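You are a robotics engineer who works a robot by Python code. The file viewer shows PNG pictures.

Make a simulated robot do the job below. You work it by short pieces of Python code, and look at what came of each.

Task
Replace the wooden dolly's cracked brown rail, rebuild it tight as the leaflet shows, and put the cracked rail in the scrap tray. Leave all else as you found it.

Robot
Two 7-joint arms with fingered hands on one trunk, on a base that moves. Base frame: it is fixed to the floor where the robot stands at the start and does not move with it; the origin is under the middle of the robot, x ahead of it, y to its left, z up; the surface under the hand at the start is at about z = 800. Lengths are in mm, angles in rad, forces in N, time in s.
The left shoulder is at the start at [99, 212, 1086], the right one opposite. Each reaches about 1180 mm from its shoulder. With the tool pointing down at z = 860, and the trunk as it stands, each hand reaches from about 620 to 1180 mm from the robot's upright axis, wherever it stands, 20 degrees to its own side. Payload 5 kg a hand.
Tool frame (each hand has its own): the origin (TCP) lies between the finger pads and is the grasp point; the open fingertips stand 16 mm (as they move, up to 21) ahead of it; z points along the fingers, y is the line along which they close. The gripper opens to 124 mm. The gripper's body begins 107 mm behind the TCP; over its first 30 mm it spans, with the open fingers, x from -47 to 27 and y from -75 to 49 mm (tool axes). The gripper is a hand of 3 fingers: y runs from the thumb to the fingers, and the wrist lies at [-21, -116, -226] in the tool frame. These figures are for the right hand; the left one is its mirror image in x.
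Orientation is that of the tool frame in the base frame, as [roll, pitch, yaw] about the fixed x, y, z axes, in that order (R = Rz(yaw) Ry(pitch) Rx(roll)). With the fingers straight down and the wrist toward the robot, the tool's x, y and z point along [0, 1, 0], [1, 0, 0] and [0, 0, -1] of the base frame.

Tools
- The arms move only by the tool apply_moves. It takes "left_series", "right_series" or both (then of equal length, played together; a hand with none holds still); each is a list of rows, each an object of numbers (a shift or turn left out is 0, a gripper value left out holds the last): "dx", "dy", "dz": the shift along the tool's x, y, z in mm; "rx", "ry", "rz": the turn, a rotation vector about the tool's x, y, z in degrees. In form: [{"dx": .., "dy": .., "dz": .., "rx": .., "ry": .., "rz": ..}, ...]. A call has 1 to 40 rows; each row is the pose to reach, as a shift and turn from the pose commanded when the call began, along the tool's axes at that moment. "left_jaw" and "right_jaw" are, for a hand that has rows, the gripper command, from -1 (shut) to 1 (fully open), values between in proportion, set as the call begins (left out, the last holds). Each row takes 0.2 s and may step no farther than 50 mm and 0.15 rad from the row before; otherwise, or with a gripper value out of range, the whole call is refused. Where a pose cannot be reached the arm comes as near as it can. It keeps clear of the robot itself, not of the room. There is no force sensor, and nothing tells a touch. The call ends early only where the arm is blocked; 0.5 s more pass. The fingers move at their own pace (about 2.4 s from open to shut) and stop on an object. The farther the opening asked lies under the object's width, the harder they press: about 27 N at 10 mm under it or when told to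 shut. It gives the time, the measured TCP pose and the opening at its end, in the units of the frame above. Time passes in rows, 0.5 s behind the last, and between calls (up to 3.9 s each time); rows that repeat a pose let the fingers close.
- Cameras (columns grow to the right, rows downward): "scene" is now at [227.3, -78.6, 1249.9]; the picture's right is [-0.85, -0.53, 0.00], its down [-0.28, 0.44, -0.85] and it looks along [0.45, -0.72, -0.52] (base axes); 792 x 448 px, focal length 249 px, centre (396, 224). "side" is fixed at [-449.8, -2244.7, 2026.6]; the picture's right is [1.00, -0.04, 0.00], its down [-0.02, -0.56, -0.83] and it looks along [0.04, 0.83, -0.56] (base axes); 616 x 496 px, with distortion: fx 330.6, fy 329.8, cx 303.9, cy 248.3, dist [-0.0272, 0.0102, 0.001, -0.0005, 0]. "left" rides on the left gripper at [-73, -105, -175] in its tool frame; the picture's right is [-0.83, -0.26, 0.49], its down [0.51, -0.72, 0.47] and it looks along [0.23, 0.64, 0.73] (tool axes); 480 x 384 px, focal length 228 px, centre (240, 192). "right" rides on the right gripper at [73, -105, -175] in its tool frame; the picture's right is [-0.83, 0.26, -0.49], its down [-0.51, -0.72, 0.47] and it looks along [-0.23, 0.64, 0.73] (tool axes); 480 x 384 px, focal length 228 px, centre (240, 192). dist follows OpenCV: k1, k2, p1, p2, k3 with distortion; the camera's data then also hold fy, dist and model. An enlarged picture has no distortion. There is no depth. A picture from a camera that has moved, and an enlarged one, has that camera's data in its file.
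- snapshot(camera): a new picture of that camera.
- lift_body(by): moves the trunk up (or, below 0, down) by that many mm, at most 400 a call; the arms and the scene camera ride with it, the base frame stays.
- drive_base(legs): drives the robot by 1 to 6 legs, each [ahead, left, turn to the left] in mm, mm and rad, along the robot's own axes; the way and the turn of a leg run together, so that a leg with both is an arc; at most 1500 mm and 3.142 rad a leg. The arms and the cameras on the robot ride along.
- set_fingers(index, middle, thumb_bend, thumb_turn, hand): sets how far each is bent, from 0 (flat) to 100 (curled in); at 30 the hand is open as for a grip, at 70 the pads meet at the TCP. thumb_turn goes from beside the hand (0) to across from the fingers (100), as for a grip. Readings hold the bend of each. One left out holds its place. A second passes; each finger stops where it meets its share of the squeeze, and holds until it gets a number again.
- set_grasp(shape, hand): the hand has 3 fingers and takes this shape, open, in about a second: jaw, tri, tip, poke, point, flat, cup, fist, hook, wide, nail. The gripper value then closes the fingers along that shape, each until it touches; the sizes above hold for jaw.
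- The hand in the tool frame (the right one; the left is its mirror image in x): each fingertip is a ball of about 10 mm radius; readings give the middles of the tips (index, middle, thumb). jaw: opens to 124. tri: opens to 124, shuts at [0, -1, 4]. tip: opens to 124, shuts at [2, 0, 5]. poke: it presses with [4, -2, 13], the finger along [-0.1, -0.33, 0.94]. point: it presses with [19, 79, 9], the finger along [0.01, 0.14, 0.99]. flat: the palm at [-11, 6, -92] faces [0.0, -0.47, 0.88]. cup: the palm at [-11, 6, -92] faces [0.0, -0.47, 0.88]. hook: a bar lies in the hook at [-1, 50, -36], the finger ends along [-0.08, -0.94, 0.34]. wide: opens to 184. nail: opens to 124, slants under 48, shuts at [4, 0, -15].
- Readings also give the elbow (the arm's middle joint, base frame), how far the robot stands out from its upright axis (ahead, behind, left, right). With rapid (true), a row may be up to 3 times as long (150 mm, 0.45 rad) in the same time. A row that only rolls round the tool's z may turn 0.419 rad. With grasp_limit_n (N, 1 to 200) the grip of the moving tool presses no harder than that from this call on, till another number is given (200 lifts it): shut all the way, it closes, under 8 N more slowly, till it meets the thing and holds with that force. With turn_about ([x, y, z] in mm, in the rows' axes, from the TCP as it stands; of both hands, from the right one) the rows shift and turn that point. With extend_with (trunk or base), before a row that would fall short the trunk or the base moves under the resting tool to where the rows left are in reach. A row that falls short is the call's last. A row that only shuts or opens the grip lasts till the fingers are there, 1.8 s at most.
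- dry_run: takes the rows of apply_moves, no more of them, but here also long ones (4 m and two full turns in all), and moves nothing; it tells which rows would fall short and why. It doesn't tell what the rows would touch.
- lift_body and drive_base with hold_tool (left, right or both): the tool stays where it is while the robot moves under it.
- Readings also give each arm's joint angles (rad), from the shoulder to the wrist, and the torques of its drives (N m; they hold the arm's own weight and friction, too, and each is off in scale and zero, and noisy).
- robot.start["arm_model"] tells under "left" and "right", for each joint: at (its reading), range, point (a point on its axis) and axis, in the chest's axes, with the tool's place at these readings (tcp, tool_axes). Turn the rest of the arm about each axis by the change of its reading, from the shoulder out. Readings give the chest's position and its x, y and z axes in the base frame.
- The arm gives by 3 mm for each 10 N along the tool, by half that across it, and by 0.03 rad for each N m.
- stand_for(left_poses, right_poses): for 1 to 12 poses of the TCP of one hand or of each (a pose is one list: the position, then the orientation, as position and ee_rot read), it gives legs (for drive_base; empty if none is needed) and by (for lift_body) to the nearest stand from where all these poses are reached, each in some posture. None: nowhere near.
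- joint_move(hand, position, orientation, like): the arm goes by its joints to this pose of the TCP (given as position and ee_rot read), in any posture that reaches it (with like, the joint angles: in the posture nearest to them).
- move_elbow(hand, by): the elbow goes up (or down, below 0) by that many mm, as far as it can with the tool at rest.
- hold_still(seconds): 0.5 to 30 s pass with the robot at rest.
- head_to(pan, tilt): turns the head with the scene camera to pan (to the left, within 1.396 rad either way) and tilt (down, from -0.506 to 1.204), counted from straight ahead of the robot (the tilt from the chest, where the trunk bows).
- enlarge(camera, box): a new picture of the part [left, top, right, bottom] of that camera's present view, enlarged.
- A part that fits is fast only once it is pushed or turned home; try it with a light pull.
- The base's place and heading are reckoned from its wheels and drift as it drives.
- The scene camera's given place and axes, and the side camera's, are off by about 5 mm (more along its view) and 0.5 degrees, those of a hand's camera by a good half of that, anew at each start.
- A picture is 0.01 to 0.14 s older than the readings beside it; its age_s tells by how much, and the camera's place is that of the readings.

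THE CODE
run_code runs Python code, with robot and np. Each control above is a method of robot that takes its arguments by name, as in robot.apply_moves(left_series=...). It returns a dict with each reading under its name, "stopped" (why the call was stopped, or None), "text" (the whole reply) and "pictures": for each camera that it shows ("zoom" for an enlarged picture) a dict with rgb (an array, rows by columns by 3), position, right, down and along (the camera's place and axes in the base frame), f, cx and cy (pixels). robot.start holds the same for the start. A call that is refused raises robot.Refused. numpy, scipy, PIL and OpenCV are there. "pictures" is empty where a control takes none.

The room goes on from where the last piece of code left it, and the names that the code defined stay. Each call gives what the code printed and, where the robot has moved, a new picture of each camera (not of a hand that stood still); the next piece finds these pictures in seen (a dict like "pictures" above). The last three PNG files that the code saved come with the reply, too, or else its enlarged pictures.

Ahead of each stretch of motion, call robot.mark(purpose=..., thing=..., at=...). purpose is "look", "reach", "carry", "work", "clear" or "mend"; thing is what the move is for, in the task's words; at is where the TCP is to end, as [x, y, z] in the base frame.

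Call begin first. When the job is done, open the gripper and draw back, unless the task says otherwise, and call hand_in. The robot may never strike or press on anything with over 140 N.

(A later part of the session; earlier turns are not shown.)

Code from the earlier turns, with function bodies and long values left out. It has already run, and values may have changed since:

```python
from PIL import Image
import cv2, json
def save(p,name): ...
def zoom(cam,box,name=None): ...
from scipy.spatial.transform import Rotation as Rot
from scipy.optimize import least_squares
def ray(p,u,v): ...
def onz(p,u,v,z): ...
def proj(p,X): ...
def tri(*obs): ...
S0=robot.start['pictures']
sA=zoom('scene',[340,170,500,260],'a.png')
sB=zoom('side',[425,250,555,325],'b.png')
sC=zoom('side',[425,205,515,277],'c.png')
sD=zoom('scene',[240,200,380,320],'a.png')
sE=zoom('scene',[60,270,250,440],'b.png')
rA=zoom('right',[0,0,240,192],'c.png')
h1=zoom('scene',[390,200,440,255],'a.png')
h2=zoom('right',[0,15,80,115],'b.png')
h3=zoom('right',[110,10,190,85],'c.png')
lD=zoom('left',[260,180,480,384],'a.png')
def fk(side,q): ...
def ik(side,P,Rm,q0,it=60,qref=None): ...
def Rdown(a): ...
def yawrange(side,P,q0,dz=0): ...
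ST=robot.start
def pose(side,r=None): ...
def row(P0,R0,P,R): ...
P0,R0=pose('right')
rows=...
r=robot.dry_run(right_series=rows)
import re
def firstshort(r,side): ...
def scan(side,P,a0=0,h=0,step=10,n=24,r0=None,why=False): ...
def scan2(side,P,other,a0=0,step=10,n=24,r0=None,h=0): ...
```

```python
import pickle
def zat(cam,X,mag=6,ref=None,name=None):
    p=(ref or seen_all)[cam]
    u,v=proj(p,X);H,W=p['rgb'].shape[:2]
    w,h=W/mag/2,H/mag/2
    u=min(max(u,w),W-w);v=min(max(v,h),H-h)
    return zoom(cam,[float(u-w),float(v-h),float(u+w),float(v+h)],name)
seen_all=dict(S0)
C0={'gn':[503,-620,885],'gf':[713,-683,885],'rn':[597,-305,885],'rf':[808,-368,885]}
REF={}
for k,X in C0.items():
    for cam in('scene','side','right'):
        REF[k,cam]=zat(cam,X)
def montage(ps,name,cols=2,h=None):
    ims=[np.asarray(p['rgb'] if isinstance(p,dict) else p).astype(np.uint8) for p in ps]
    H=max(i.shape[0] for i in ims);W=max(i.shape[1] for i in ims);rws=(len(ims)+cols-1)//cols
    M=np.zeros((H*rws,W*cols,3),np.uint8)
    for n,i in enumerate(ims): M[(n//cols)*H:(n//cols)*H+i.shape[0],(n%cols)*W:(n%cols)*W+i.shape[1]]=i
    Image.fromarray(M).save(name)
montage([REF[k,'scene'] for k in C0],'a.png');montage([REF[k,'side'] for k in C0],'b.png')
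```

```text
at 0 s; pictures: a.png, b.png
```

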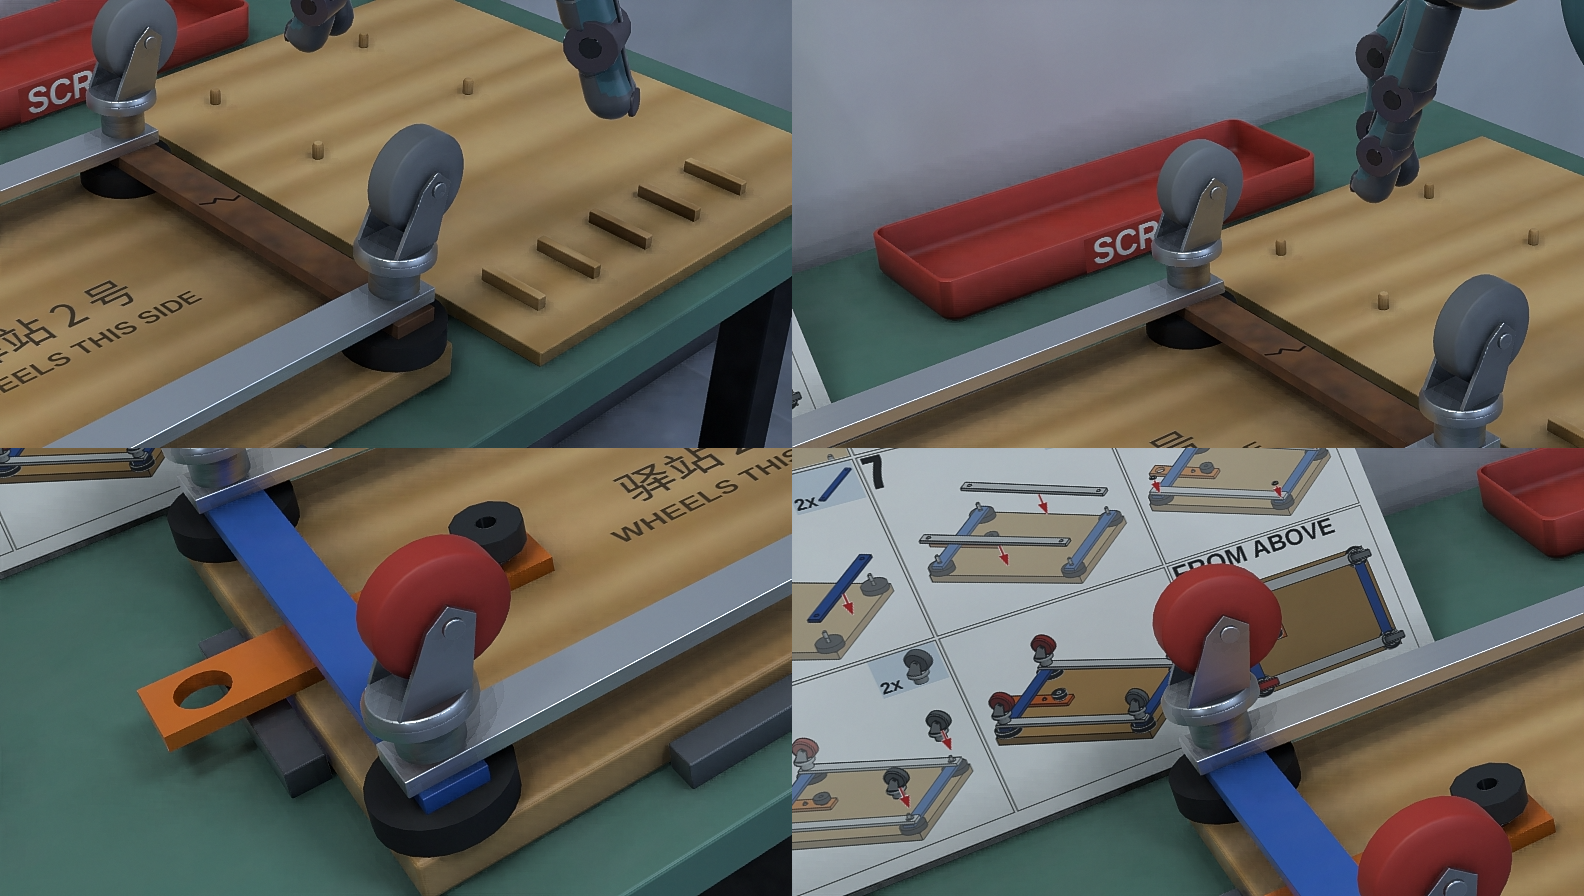

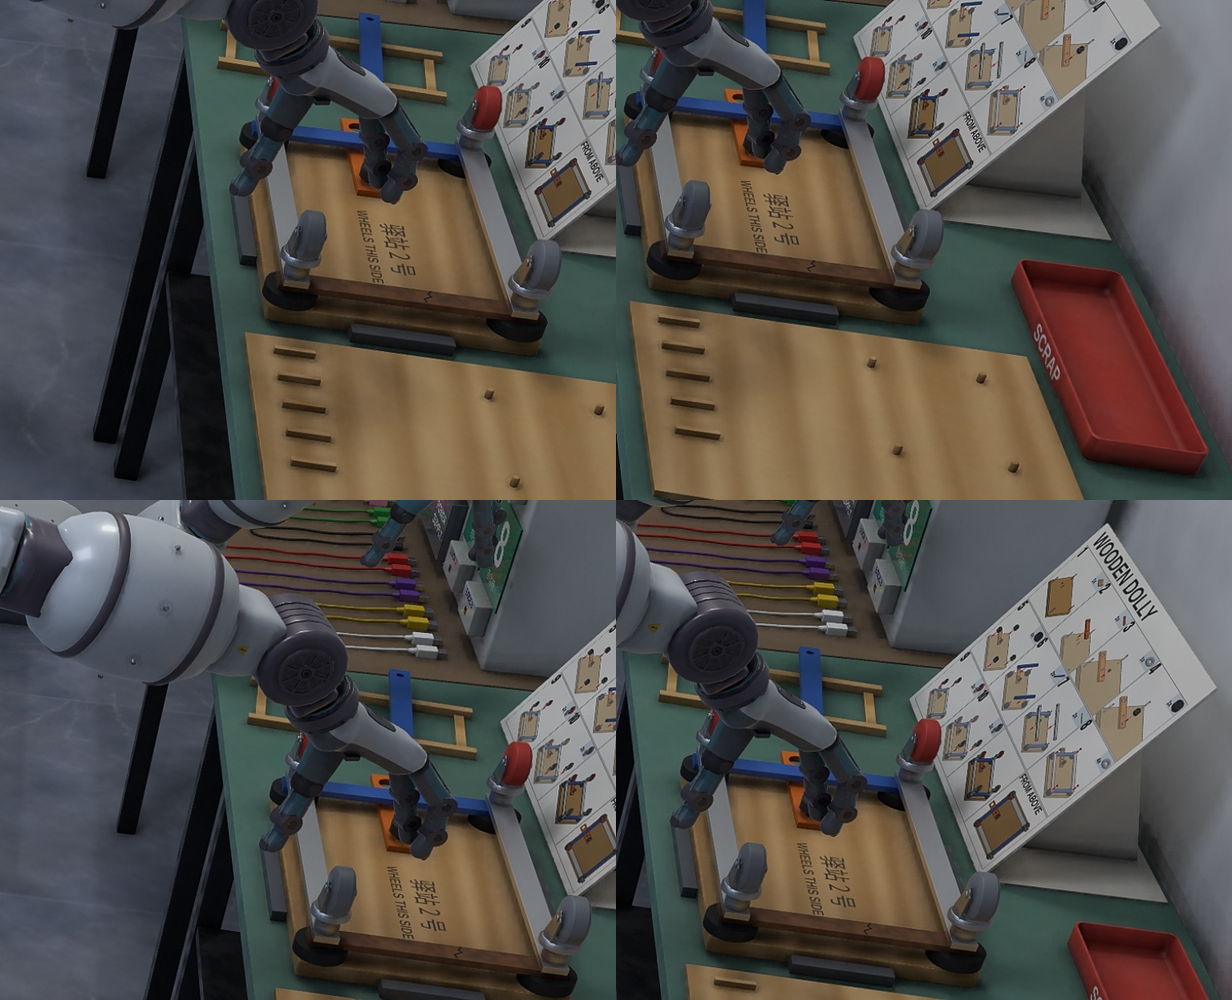

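```python
def upd(r):
    global ST
    ST={k:v for k,v in r.items() if k!='pictures'}
    for k,p in r.get('pictures',{}).items():
        if k!='zoom': seen_all[k]=p
    return r
def brief(r,sides=('left','right')):
    s=f"t={r['time']} stopped={r['stopped']}"
    for sd in sides:
        s+=f"\n {sd}: {r[sd+'_position']} rot {r[sd+'_ee_rot']} w {r[sd+'_gripper_width']} q {r[sd+'_joint angles']}"
    print(s)
robot.mark(purpose='reach',thing='wooden dolly',at=[227,-997,974])
r=upd(robot.drive_base(legs=[[-19.5,-264.5,-0.29]]))
print(r['text'])
robot.mark(purpose='look',thing='wooden dolly',at=r['right_position'])
r=upd(robot.head_to(pan=-0.15,tilt=0.70))
print(r['text'])
```

```text
time: 6.8
left_position: [749.1, -514.2, 989.2]
left_ee_rot: [-3.141, 0.001, 1.273]
left_gripper_width: 123.8
left_shape: jaw
left_bend: [30.0, 30.0, 30.0, 97.0]
left_fingertips: [[-9.0, 70.5, 3.5], [15.3, 71.2, 5.5], [-0.2, -72.0, 2.9]]
left_joint angles: [1.686, 0.066, -0.487, 1.663, 0.265, -1.99, 0.543]
left_joint torques: [43.47, -2.5, 7.46, 12.22, -0.98, 1.21, -0.26]
left_elbow: [514.0, -201.6, 876.1]
right_position: [215.8, -1007.1, 974.1]
right_ee_rot: [3.14, -0.001, 1.272]
right_gripper_width: 123.6
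right_shape: jaw
right_bend: [30.0, 30.0, 30.0, 97.0]
right_fingertips: [[9.6, 70.8, 3.9], [-16.8, 71.9, 5.1], [0.4, -72.0, 2.1]]
right_joint angles: [1.29, 2.255, -0.874, 2.082, 2.053, -0.607, -0.077]
right_joint torques: [5.56, 27.38, 17.63, -9.17, 0.63, 1.55, -0.11]
right_elbow: [-291.1, -818.1, 1323.7]
trunk travel left (down, up): [-275.0, 288.0]
robot x, y, heading: [-60.5, -262.8, -0.304]
stands out: [942.0, 297.0, 303.0, 725.0]
chest position: [18.1, -287.0, 1097.4]
chest axes: [[0.7719, -0.2377, -0.5897], [0.2944, 0.9557, 0.0001], [0.5635, -0.1736, 0.8076]]
head pan, tilt: [-1.009, 0.548]
time: 8.4
left_position: [749.1, -514.3, 989.2]
left_ee_rot: [-3.141, 0.001, 1.273]
left_gripper_width: 123.8
left_shape: jaw
left_bend: [30.0, 30.0, 30.0, 97.0]
left_fingertips: [[-9.0, 70.5, 3.5], [15.3, 71.2, 5.5], [-0.2, -72.0, 2.9]]
left_joint angles: [1.686, 0.066, -0.487, 1.665, 0.265, -1.99, 0.543]
left_joint torques: [43.67, -2.1, 7.41, 11.16, -1.04, 1.35, -0.44]
left_elbow: [514.0, -201.6, 876.1]
right_position: [215.8, -1007.0, 974.2]
right_ee_rot: [3.14, -0.001, 1.272]
right_gripper_width: 123.6
right_shape: jaw
right_bend: [30.0, 30.0, 30.0, 97.0]
right_fingertips: [[9.6, 70.8, 3.9], [-16.8, 71.9, 5.1], [0.4, -72.0, 2.1]]
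right_joint angles: [1.29, 2.255, -0.874, 2.082, 2.053, -0.607, -0.077]
right_joint torques: [6.0, 26.54, 17.81, -9.32, 0.48, 1.59, 0.0]
right_elbow: [-291.1, -818.1, 1323.7]
trunk travel left (down, up): [-275.0, 288.0]
robot x, y, heading: [-60.4, -262.8, -0.304]
stands out: [942.0, 297.0, 303.0, 725.0]
chest position: [18.2, -286.9, 1097.4]
chest axes: [[0.7718, -0.2379, -0.5897], [0.2945, 0.9557, 0.0], [0.5635, -0.1736, 0.8076]]
head pan, tilt: [-0.15, 0.698]
at 8 s; pictures: scene, right, left, side
```

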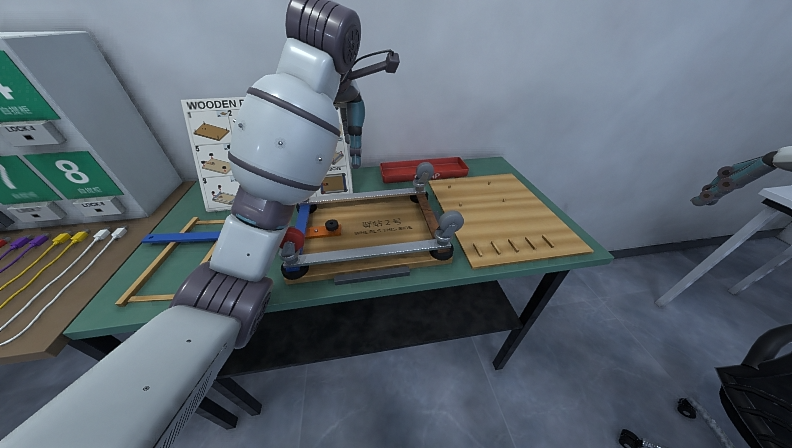

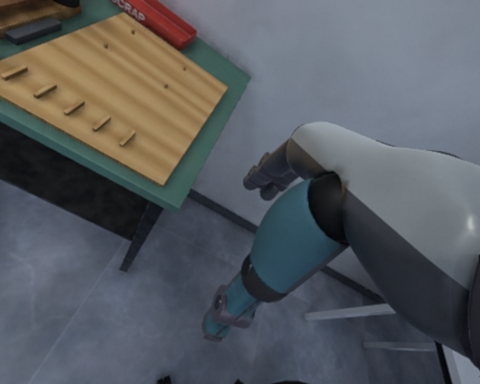

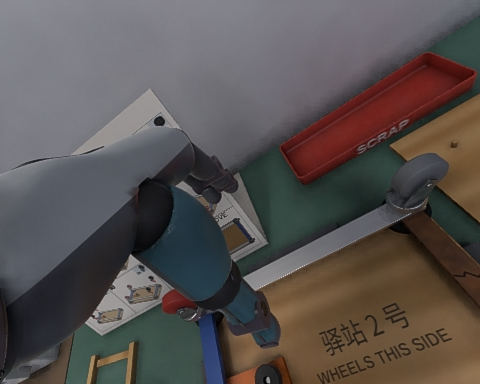

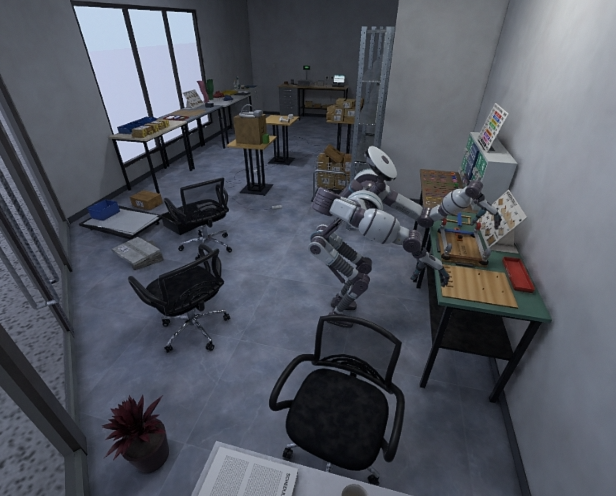

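```python
for k in('scene','left','right','side'):
    seen_all[k]=robot.snapshot(camera=k)['pictures'][k]
V1={}
V1['s_gn']=zat('scene',[503,-620,865],6);V1['s_gf']=zat('scene',[713,-683,865],6)
V1['s_rn']=zat('scene',[620,-340,865],6);V1['s_rid']=zat('scene',[470,-790,815],6);V1['s_peg']=zat('scene',[670,-860,815],6)
V1['l_gf']=zat('left',[713,-683,875],5);V1['l_rf']=zat('left',[808,-368,865],5)
V1['r_peg']=zat('right',[670,-860,815],4);V1['r_rid']=zat('right',[450,-790,815],3)
montage([V1[k] for k in('s_gn','s_gf','s_rn','s_rid')],'a.png')
montage([V1[k] for k in('l_gf','l_rf','r_peg','r_rid')],'b.png')
save(V1['s_peg'],'c.png')
```

```text
at 8 s; pictures: a.png, b.png, c.png
```

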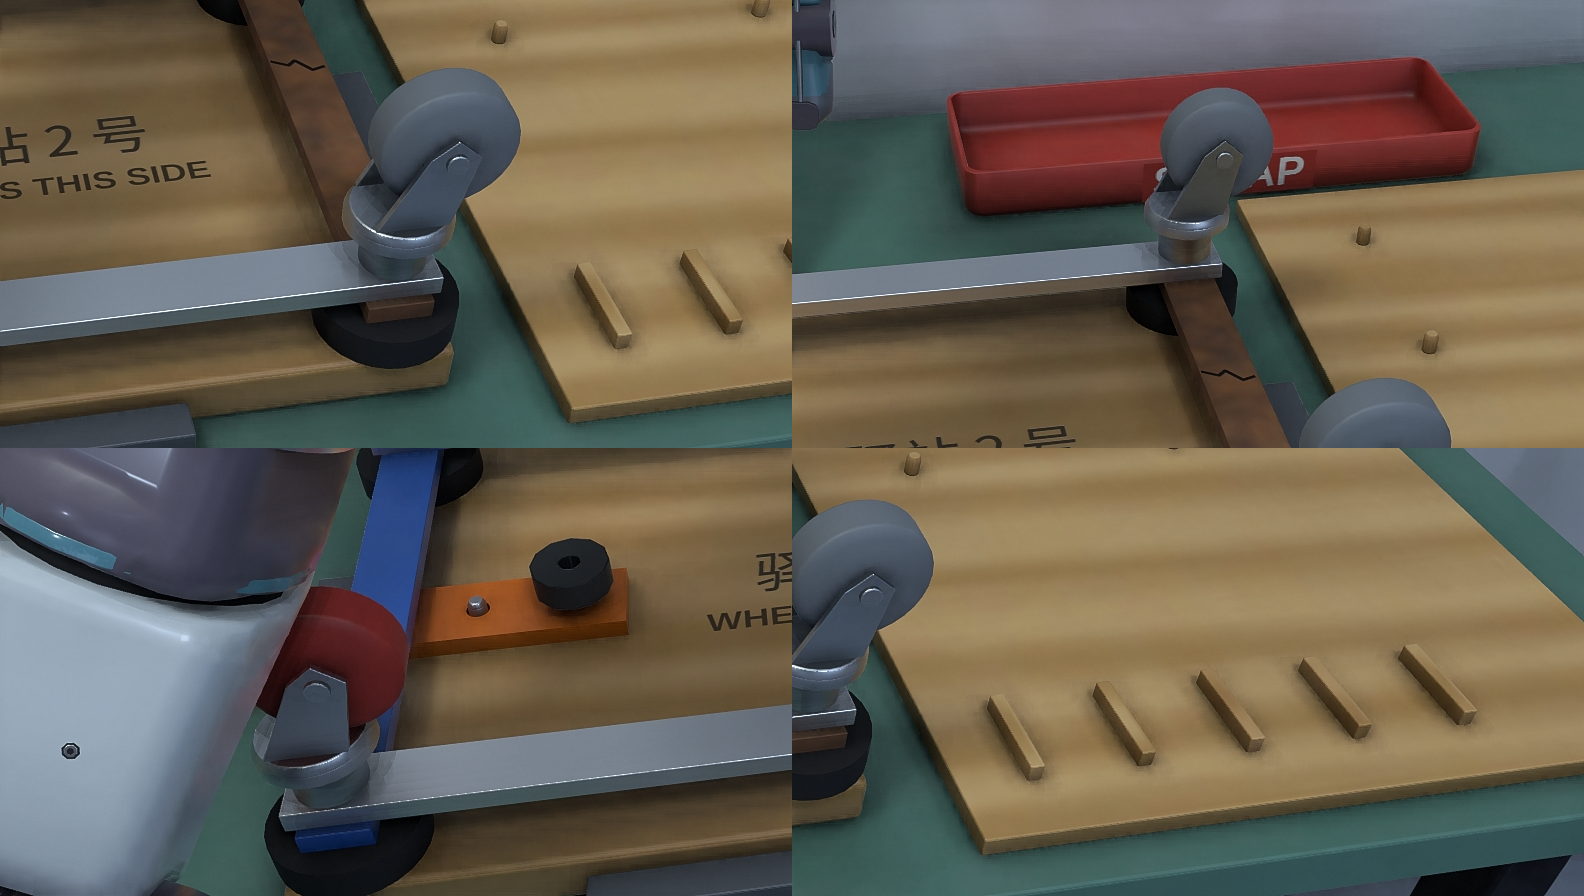

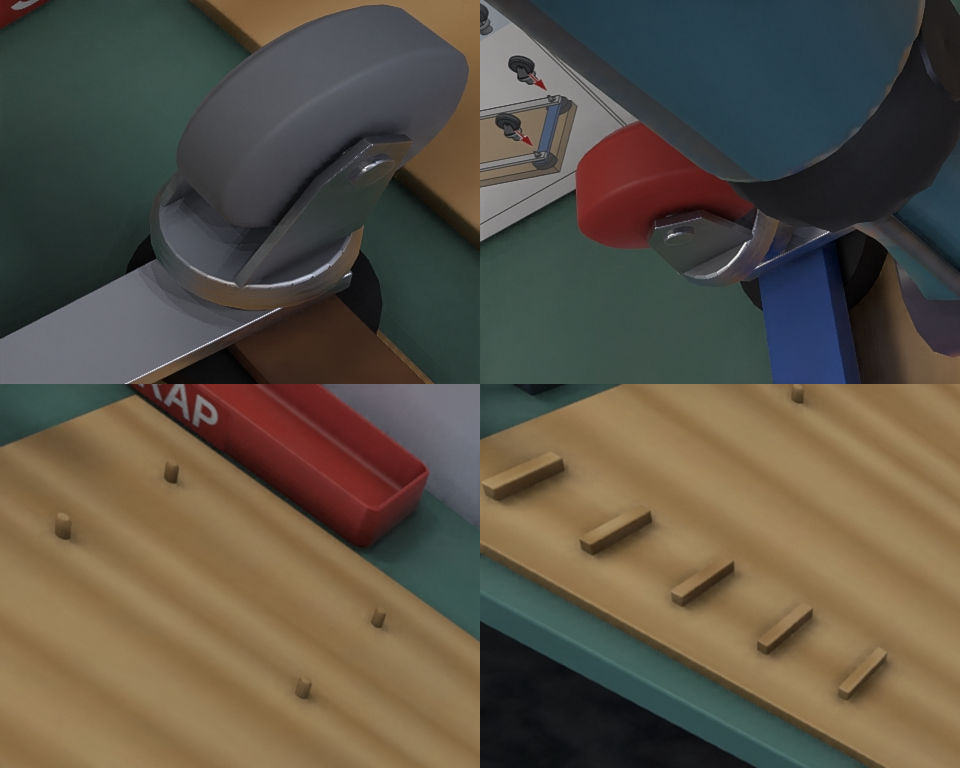

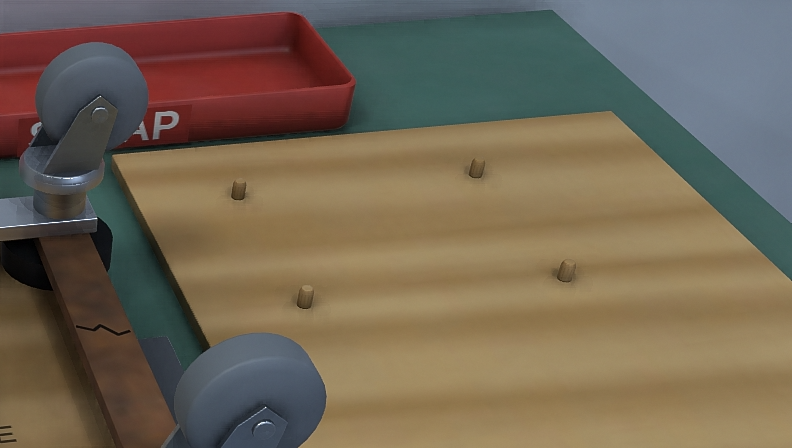

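```python
H_=-0.29
EU=np.array([np.cos(H_),np.sin(H_),0]);EV=np.array([-np.sin(H_),np.cos(H_),0]);EZ=np.array([0,0,1.])
B=np.stack([EU,EV,EZ],1)
def W(u,v,z): return B@np.array([u,v,z],float)
def Bn(X): return B.T@np.asarray(X,float)
PIC={}
def reg(name,p,cam,ep=1):
    q=dict(p);q['cam']=cam;q['ep']=ep;PIC[name]=q;return q
for n,p,c in[('sA',sA,'scene'),('sB',sB,'side'),('sC',sC,'side'),('sD',sD,'scene'),('sE',sE,'scene'),('rA',rA,'right'),('h1',h1,'scene'),('h2',h2,'right'),('h3',h3,'right'),('lD',lD,'left')]: reg(n,p,c,0)
for (k,c),p in REF.items(): reg('0'+c[:2]+'_'+k,p,c,0)
for k,p in V1.items(): reg(k,p,{'s':'scene','l':'left','r':'right'}[k[0]],1)
OBS={}
def ob(pt,pic,u,v): OBS.setdefault(pt,{})[pic]=(float(u),float(v))
for pt,L in {
'peg1':[('s_peg',306,289),('r_peg',63,133),('0sc_gn',318,144),('sB',254,185)],
'peg2':[('s_peg',239,181),('r_peg',171,80),('0sc_gn',215,92),('sB',340,196)],
'peg3':[('s_peg',568,262),('r_peg',304,297),('0sc_gn',468,81),('sB',274,253)],
'peg4':[('s_peg',478,160),('r_peg',379,226),('0sc_gn',363,35),('sB',366,266)],
'riv_gn':[('s_gn',457,163),('0sc_gn',440,188)],
'riv_gf':[('s_gf',434,161),('l_gf',372,170),('0sc_gf',423,188)],
'riv_rn':[('s_rn',318,241),('0sc_rn',451,180)],
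'riv_rf':[('l_rf',200,236),('0sc_rf',439,187),('h3',231,128)],
'apx_gn':[('s_gn',461,141),('h1',456,115)],
'apx_gf':[('s_gf',432,141),('l_gf',371,137),('0sc_gf',421,173)],
'apx_rn':[('s_rn',314,220),('0sc_rn',446,159)],
'apx_rf':[('l_rf',209,209),('0sc_rf',436,166),('h3',239,103)],
'barN_Rf':[('s_gn',442,277),('h1',452,272)],
'barN_Lf':[('s_rn',279,367),('0sc_rn',411,333)],
'barF_Rf':[('s_gf',430,263),('0sc_gf',432,281)],
'knob':[('s_rn',569,114),('0sc_rn',486,74),('rA',249,203)],
'pin':[('s_rn',477,152),('h2',409,297)],
'pbNL':[('s_rid',191,393),('0sc_gn',541,353),('sB',62,138)],
'pbFL':[('s_peg',113,154),('r_peg',128,11),('sB',376,181)],
'pbFR':[('s_peg',612,111),('0sc_gf',689,136),('sB',440,344)],
'crackR':[('s_gn',325,66),('0sc_gn',240,198)],
'crackL':[('s_gn',271,61),('0sc_gn',199,204)],
'r1a':[('s_rid',235,320),('r_rid',11,106),('0sc_gn',539,301)],
'r5b':[('s_rid',684,263),('r_rid',366,308),('0sc_gn',746,180)],
'orTR':[('s_rn',629,121),('rA',270,220)],
'orBR':[('s_rn',629,172),('rA',247,238),('0sc_rn',553,110)],
'blueR':[('sD',73,354),('h2',177,25),('sE',576,66)],
'blueL':[('sE',211,206),('lD',130,173),('sC',231,48)],
}.items():
    for pic,u,v in L: ob(pt,pic,u,v)
from PIL import ImageDraw
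def patches(items,name,half=20,sc=4,cols=8):
    T=[]
    for lab,pic,u,v in items:
        p=PIC[pic] if isinstance(pic,str) else pic
        im=np.asarray(p['rgb']).astype(np.uint8)
        M=np.array([[sc,0,(half-u)*sc+ (sc-1)/2],[0,sc,(half-v)*sc+(sc-1)/2]],float)
        t=Image.fromarray(cv2.warpAffine(im,M,(2*half*sc,2*half*sc),flags=cv2.INTER_CUBIC));d=ImageDraw.Draw(t);c=half*sc
        for a,b in[((c-14,c),(c-5,c)),((c+5,c),(c+14,c)),((c,c-14),(c,c-5)),((c,c+5),(c,c+14))]: d.line([a,b],fill=(0,255,0))
        d.text((2,2),lab,fill=(255,255,0));T.append(np.array(t))
    montage(T,name,cols)
items=[(pt+' '+pic,pic,*uv) for pt,o in OBS.items() for pic,uv in o.items()]
patches(items[:40],'a.png');patches(items[40:],'b.png')
```

```text
at 8 s; pictures: a.png, b.png
```

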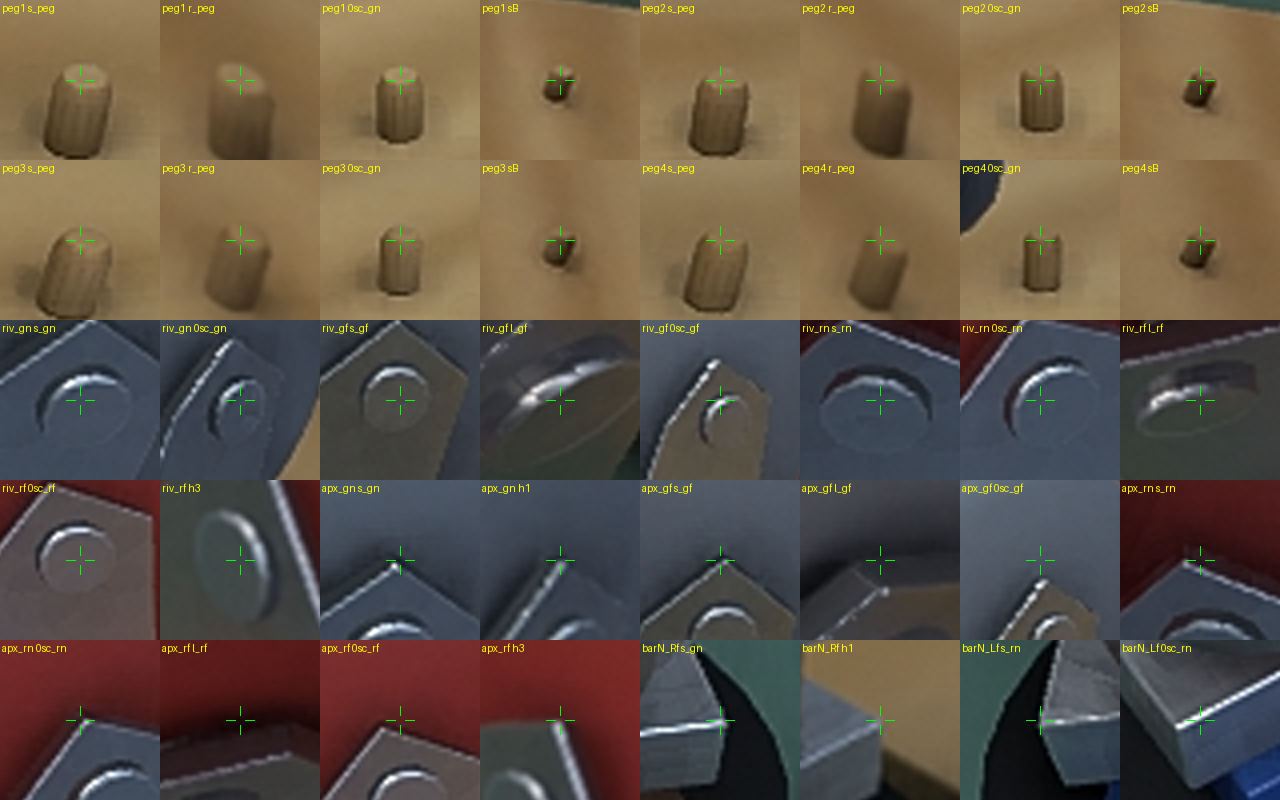

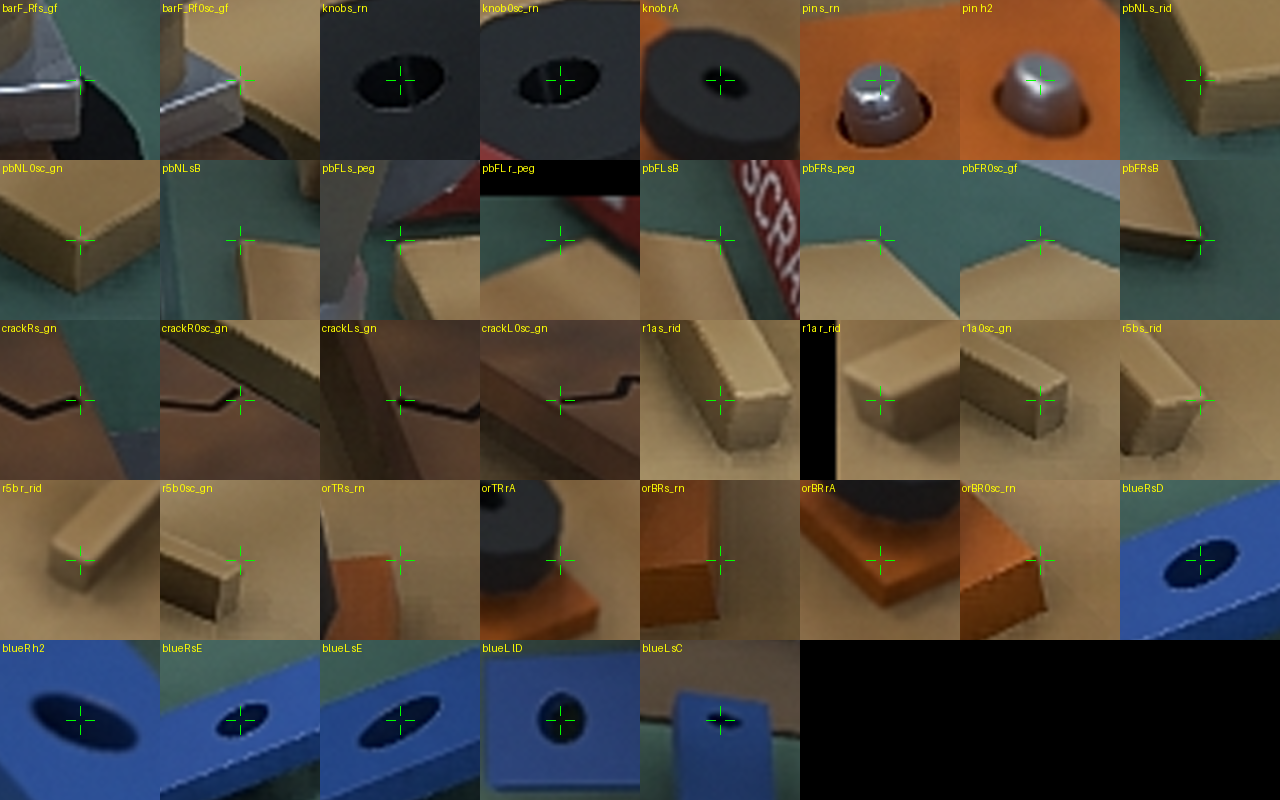

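```python
def nudge(pt,pic,du,dv): u,v=OBS[pt][pic];OBS[pt][pic]=(u+du,v+dv)
for a in [('peg1','s_peg',1.5,-1),('peg1','r_peg',.5,-.5),('peg1','0sc_gn',0,-1),('peg1','sB',.5,-1),('peg2','s_peg',1.2,-1),('peg2','r_peg',.5,-1),('peg2','0sc_gn',0,-1.7),('peg2','sB',.7,-1),
('peg3','s_peg',1.5,0),('peg3','r_peg',.7,-1),('peg3','0sc_gn',0,-.7),('peg3','sB',.7,-.5),('peg4','s_peg',1,0),('peg4','r_peg',.7,-.7),('peg4','0sc_gn',0,-.5),('peg4','sB',.5,-.5),
('riv_gn','s_gn',2,3),('riv_gn','0sc_gn',1.2,3.2),('riv_gf','s_gf',-1,.7),('riv_gf','l_gf',3.7,5),('riv_gf','0sc_gf',1.7,5.5),('riv_rn','s_rn',-1.2,3.5),('riv_rn','0sc_rn',5.5,2.5),('riv_rf','l_rf',-1,3),('riv_rf','0sc_rf',0,.5),('riv_rf','h3',-3,1.5),
('apx_gn','s_gn',-1,1.5),('apx_gn','h1',0,1.2),('apx_gf','s_gf',1.2,.2),('apx_gf','l_gf',1,7.5),('apx_gf','0sc_gf',.7,5),('apx_rn','s_rn',-3.5,1),('apx_rn','0sc_rn',1.2,0),('apx_rf','l_rf',13,8.5),('apx_rf','0sc_rf',-4.2,1.7),('apx_rf','h3',-1.2,1),
('barN_Rf','s_gn',1.2,.7),('barN_Lf','s_rn',.7,1),('barN_Lf','0sc_rn',-5.7,2),('barF_Rf','s_gf',0,1.7),('barF_Rf','0sc_gf',-.7,0),('knob','rA',1,0),('pin','s_rn',-1.2,-1.2),('pin','h2',-2,-2.5),('pbFL','r_peg',8,-.5),
('r1a','s_rid',3.5,-1.2),('r1a','r_rid',-8.7,-7.5),('r1a','0sc_gn',-.7,-2),('r5b','r_rid',2,.5),('r5b','0sc_gn',0,1.7),('orTR','s_rn',-2.5,-1),('orTR','rA',9.5,10.7),('orBR','s_rn',-1.5,1),('orBR','rA',1,6.7),('orBR','0sc_rn',-1.2,-1.2)]: nudge(*a)
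CAMS=['scene','left','right','side']
CAL={c:np.zeros(6) for c in CAMS};CAL['ep']=np.zeros(3)
def corr(p,cam=None,cal=None):
    cal=cal or CAL;cam=cam or p['cam'];c=cal[cam]
    Rc=np.stack([p['right'],p['down'],p['along']],1).astype(float)
    pos=np.array(p['position'],float)+Rc@c[:3]
    Rc=Rc@Rot.from_rotvec(c[3:]/1000).as_matrix()
    if p.get('ep',1)==0 and cam!='side':
        e=cal['ep'];Rz=Rot.from_rotvec([0,0,e[2]/1000]).as_matrix();pos=Rz@pos+[e[0],e[1],0];Rc=Rz@Rc
    q=dict(p);q.update(position=pos,right=Rc[:,0],down=Rc[:,1],along=Rc[:,2]);return q
PT={};PRIOR={}
def ba(verbose=True,extra=None):
    names=[k for k,o in OBS.items() if len(o)>=2 or k in PRIOR]
    X0=[W(*PRIOR[k][0]) if k in PRIOR else tri(*[(corr(PIC[p]),*uv) for p,uv in OBS[k].items()])[0] for k in names]
    x0=np.r_[np.concatenate([CAL[c] for c in CAMS]),CAL['ep'],np.ravel(X0)]
    sig=np.r_[[4,4,7,7,7,7],[2.5,2.5,4,4,4,4],[2.5,2.5,4,4,4,4],[6,6,9,9,9,9],[5,5,8]]
    def un(x):
        cal={c:x[6*i:6*i+6] for i,c in enumerate(CAMS)};cal['ep']=x[24:27];return cal,x[27:].reshape(-1,3)
    def f(x,det=False):
        cal,X=un(x);res=[x[:27]/sig];D=[]
        pc={n:corr(PIC[n],cal=cal) for n in {p for k in names for p in OBS[k]}}
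        for k,Xk in zip(names,X):
            for p,uv in OBS[k].items():
                q=pc[p];d=(Xk-q['position'])@q['along'];e=proj(q,Xk)-uv
                s=np.hypot(1.0,0.25*q['f']/d);res.append(e/s);D.append((k,p,e*d/q['f']))
            if k in PRIOR: res.append((Bn(Xk)-PRIOR[k][0])/PRIOR[k][1])
        if extra: res.append(extra({k:Bn(v) for k,v in zip(names,X)}))
        return D if det else np.concatenate(res)
    s=least_squares(f,x0,loss='soft_l1',f_scale=2,x_scale='jac',max_nfev=40)
    cal,X=un(s.x);CAL.update(cal);PT.update({k:Bn(v) for k,v in zip(names,X)})
    if verbose:
        for c in CAL: print(c,CAL[c])
        D=f(s.x,True);print('rms mm',np.sqrt(np.mean([e@e for _,_,e in D])))
        print('worst',[(k,p,e.round(1).tolist()) for k,p,e in sorted(D,key=lambda t:-t[2]@t[2])[:6]])
ba()
for k,v in PT.items(): print(k,v)
```

```text
scene [ 2.6  2.   0.2  0.2 -4.7  3.2]
left [-1.6 -0.8 -0.1  0.6 -0.8 -0.2]
right [-1.   1.3 -0.1 -1.7 -3.9  0.5]
side [-0.9 -3.7 -0.5 -2.2 -3.   2.1]
ep [-2.  -2.1 -0.7]
rms mm 1.0513867523385716
worst [('apx_rf', 'l_rf', [-8.1, 0.3]), ('riv_rf', 'l_rf', [2.9, -0.3]), ('riv_rf', 'h3', [-0.8, -0.7]), ('pbNL', 'sB', [-1.0, -0.3]), ('apx_rf', 'h3', [0.7, 0.7]), ('pbFL', 'sB', [-0.2, 0.9])]
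peg1 [ 832.6 -562.5  818.1]
peg2 [ 932.  -562.   818.2]
peg3 [ 832.4 -696.9  817.8]
peg4 [ 932.  -696.2  818.1]
riv_gn [ 637.7 -460.4  906.7]
riv_gf [ 857.  -459.5  906.9]
riv_rn [ 637.6 -141.   906.5]
riv_rf [ 856.6 -140.4  907.2]
apx_gn [ 640.2 -460.3  915.1]
apx_gf [ 859.3 -459.6  915.6]
apx_rn [ 640.4 -140.8  914.6]
apx_rf [ 860.6 -140.9  914.6]
barN_Rf [ 641.3 -464.   850.1]
barN_Lf [ 641.1 -113.1  849.9]
barF_Rf [ 860.7 -463.4  849.8]
knob [ 762.7 -203.4  848.4]
pin [ 761.7 -164.   834.7]
pbNL [ 607.5 -507.1  808.7]
pbFL [ 987.3 -507.9  808.4]
pbFR [ 986.5 -805.8  808.5]
crackR [ 782.9 -459.4  841.1]
crackL [ 789.3 -436.6  842.6]
r1a [ 633.6 -535.2  815.4]
r5b [ 633.5 -720.   815.6]
orTR [ 779.2 -223.3  828.7]
orBR [ 746.4 -223.6  827.8]
blueR [794.8  19.5 819.6]
blueL [819.3 238.8 818.1]
at 8 s; pictures: none, as the robot has not moved
```

```python
del OBS['apx_rf']['l_rf']
ba()
for k in PT:
    if k[:3] in('riv','apx','bar','peg'): print(k,PT[k])
def circ(c,r,n=40,ax='z'):
    t=np.linspace(0,2*np.pi,n+1);c=np.array(c,float)
    e1,e2={'z':([1,0,0],[0,1,0]),'u':([0,1,0],[0,0,1]),'v':([1,0,0],[0,0,1])}[ax]
    return c+r*(np.outer(np.cos(t),e1)+np.outer(np.sin(t),e2))
def rect(u0,u1,v0,v1,z): return np.array([[u0,v0,z],[u1,v0,z],[u1,v1,z],[u0,v1,z],[u0,v0,z]],float)
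def over(p,curves,cam=None,crop=None,sc=2,half=110,dots=True):
    p=PIC[p] if isinstance(p,str) else p
    q=corr(p,cam);im=np.asarray(p['rgb']).astype(np.uint8)
    if crop is not None:
        u,v=proj(q,W(*crop));o=np.array([u-half,v-half]);size=(int(2*half*sc),)*2
    else: o=np.zeros(2);size=(int(im.shape[1]*sc),int(im.shape[0]*sc))
    M=np.array([[sc,0,-o[0]*sc],[0,sc,-o[1]*sc]],float)
    t=cv2.warpAffine(im,M,size,flags=cv2.INTER_CUBIC)
    for i,c in enumerate(curves):
        uv=(proj(q,np.atleast_2d(c)@B.T)-o)*sc;col=[(0,255,0),(255,255,0),(255,0,255),(0,255,255)][i%4]
        if dots and len(uv)>8:
            for a in uv: cv2.circle(t,tuple(np.round(a*16).astype(int).tolist()),14,col,-1,cv2.LINE_AA,4)
        elif len(uv)==1: cv2.drawMarker(t,tuple(np.round(uv[0]).astype(int).tolist()),col,cv2.MARKER_CROSS,9,1)
        else: cv2.polylines(t,[np.round(uv*16).astype(np.int32)],False,col,1,cv2.LINE_AA,4)
    return t
STUD={'gn':np.array([653.4,-448.6]),'gf':np.array([873.0,-448.2]),'rn':np.array([653.3,-128.7]),'rf':np.array([872.9,-128.3])}
def cmodel(s,dz=0,a=0):
    u,v=s;Rz=Rot.from_rotvec([0,0,np.radians(a)]).as_matrix();o=np.array([u,v,dz])
    return [circ([u,v,850+dz],11),circ([u,v,866+dz],19),circ([u,v,872+dz],19),circ([-9,-12,907],25,ax='u')@Rz.T+o]
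montage([over(p,cmodel(STUD[k])+[rect(STUD[k][0]-12,STUD[k][0]+12,-464,-113,850)],crop=[*STUD[k],885],half=150,sc=1.7) for p,k in[('s_gn','gn'),('s_gf','gf'),('s_rn','rn'),('h1','gn'),('l_gf','gf'),('0ri_gn','gn')]],'a.png',3)
```

```text
scene [ 1.   1.   0.2  0.5 -2.8  3.5]
left [-0.2 -1.   1.8  0.2 -0.2 -1.1]
right [-0.5  0.6 -0.8 -1.3 -4.   0.6]
side [-0.2 -4.3 -0.4 -1.9 -3.1  2.1]
ep [-2.1 -2.2 -0.2]
rms mm 0.3505589294289354
worst [('pbNL', 'sB', [-0.9, -0.6]), ('pbFL', 'sB', [-0.2, 0.9]), ('crackR', '0sc_gn', [-0.3, -0.7]), ('peg1', 'sB', [0.2, -0.6]), ('pbFR', '0sc_gf', [0.7, 0.1]), ('blueL', 'lD', [-0.5, 0.4])]
peg1 [ 832.7 -562.3  819.4]
peg2 [ 932.  -561.9  819.6]
peg3 [ 832.5 -696.7  819.2]
peg4 [ 931.9 -696.1  819.5]
riv_gn [ 637.8 -459.6  908.2]
riv_gf [ 856.5 -459.   908.4]
riv_rn [ 638.2 -140.7  907.7]
riv_rf [ 857.1 -140.4  908.1]
apx_gn [ 640.2 -459.5  916.6]
apx_gf [ 858.8 -459.   917.1]
apx_rn [ 641.  -140.4  915.8]
apx_rf [ 859.4 -140.5  916.7]
barN_Rf [ 641.3 -463.3  851.7]
barN_Lf [ 641.7 -112.9  851.1]
barF_Rf [ 860.7 -463.1  851.2]
at 8 s; pictures: a.png
```

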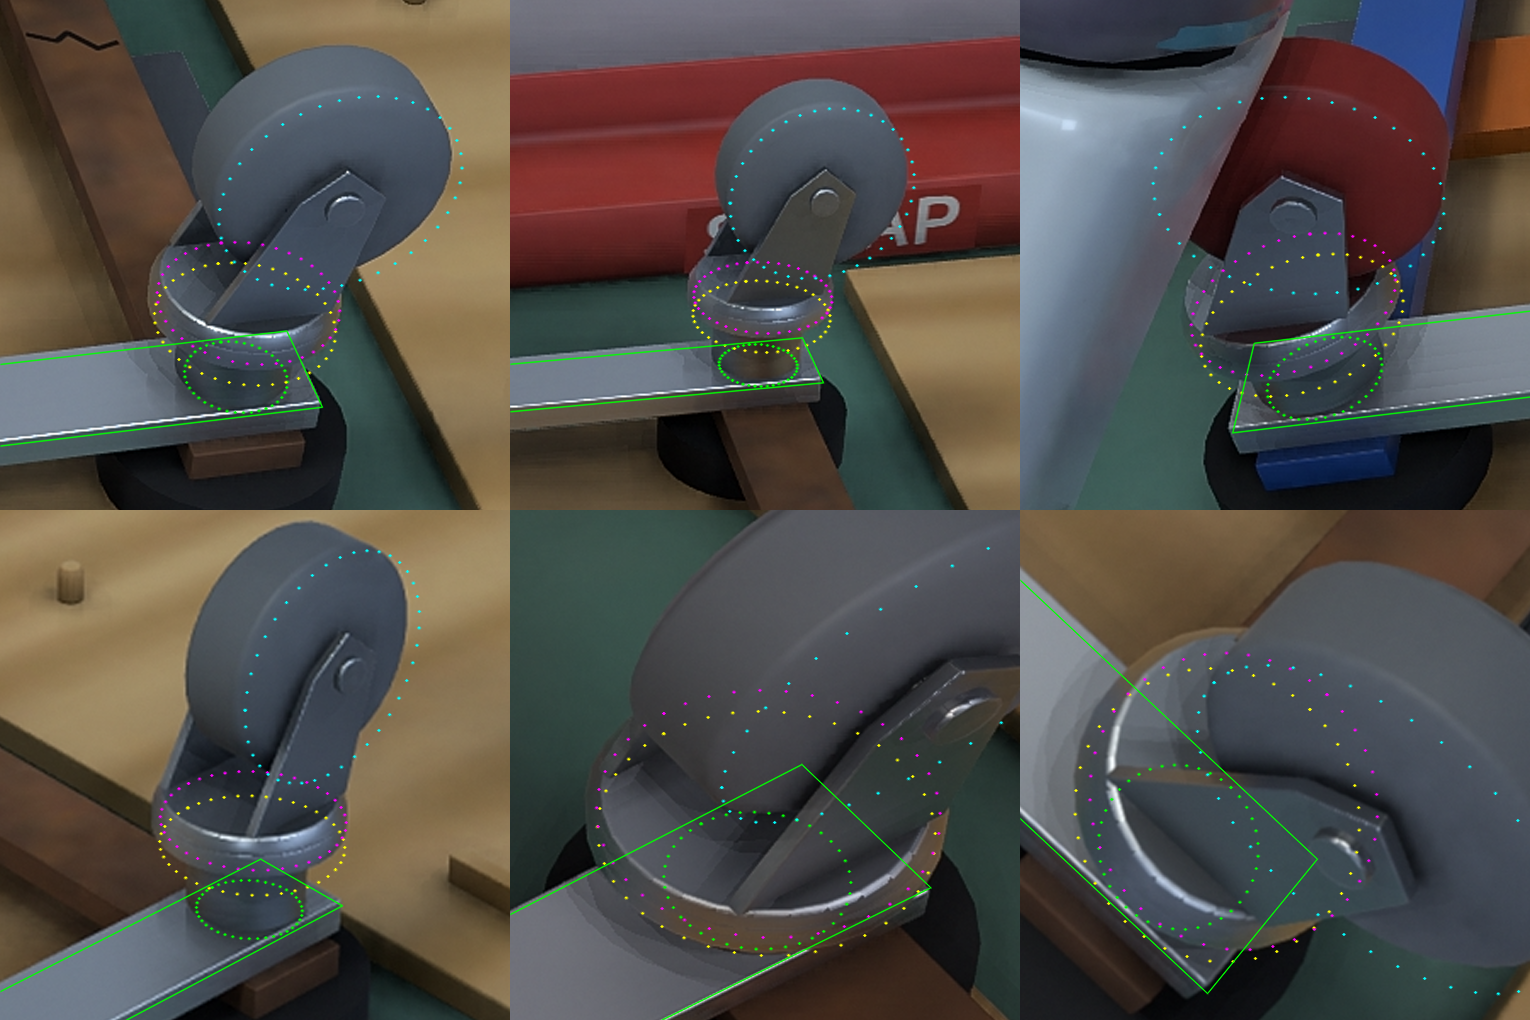

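```python
STUD={'gn':np.array([653.5,-448.0]),'gf':np.array([872.9,-447.8]),'rn':np.array([653.7,-128.6]),'rf':np.array([873.1,-128.4])}
def cmodel(s,dz=0,a=0):
    u,v=s;Rz=Rot.from_rotvec([0,0,np.radians(a)]).as_matrix();o=np.array([u,v,dz])
    return [circ([u,v,854+dz],12),circ([u,v,871+dz],19.5),circ([u,v,876.5+dz],19.5),circ([-9,-11.5,908],24,ax='u')@Rz.T+o]
montage([over(p,cmodel(STUD[k])+[rect(STUD[k][0]-12,STUD[k][0]+12,-463.2,-113,851.3)],crop=[*STUD[k],885],half=150,sc=1.7) for p,k in[('s_gn','gn'),('s_gf','gf'),('s_rn','rn'),('h1','gn'),('l_gf','gf'),('0ri_gn','gn')]],'a.png',3)
def RD(a): return Rdown(H_+np.radians(a))
def camof(side,P,R):
    s=1 if side=='right' else -1
    return dict(position=P+R@[73*s,-105,-175],right=R@[-.83,.26*s,-.49*s],down=R@[-.51*s,-.72,.47],along=R@[-.23*s,.64,.73],f=228.4,cx=240,cy=192)
for P,a,t in[((760,190,1000),-55,0),((740,170,980),-55,15),((720,170,970),-50,20),((700,150,970),-45,20)]:
    R=RD(a)@Rot.from_rotvec([-np.radians(t),0,0]).as_matrix()
    c=camof('left',W(*P),R);print(P,a,t,Bn(c['position']),[proj(c,W(*STUD[k],860)).round().tolist() for k in STUD],proj(c,W(*PT['peg1'])).round(),Bn(R[:,2]).round(2))
```

```text
(760, 190, 1000) -55 0 [ 640.   234.1 1175. ] [[386.0, -13.0], [291.0, 27.0], [383.0, 89.0], [266.0, 114.0]] [315.  12.] [ 0.  0. -1.]
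(740, 170, 980) -55 15 [ 596.   248.3 1121.9] [[390.0, 42.0], [304.0, 80.0], [384.0, 123.0], [273.0, 150.0]] [328.  69.] [ 0.1 -0.2 -1. ]
(720, 170, 970) -50 20 [ 562.2  244.5 1098.5] [[412.0, 48.0], [322.0, 86.0], [393.0, 129.0], [281.0, 154.0]] [349.  75.] [ 0.2 -0.3 -0.9]
(700, 150, 970) -45 20 [ 536.3  210.5 1098.5] [[429.0, 46.0], [332.0, 83.0], [394.0, 138.0], [282.0, 155.0]] [363.  71.] [ 0.2 -0.2 -0.9]
at 8 s; pictures: a.png
```

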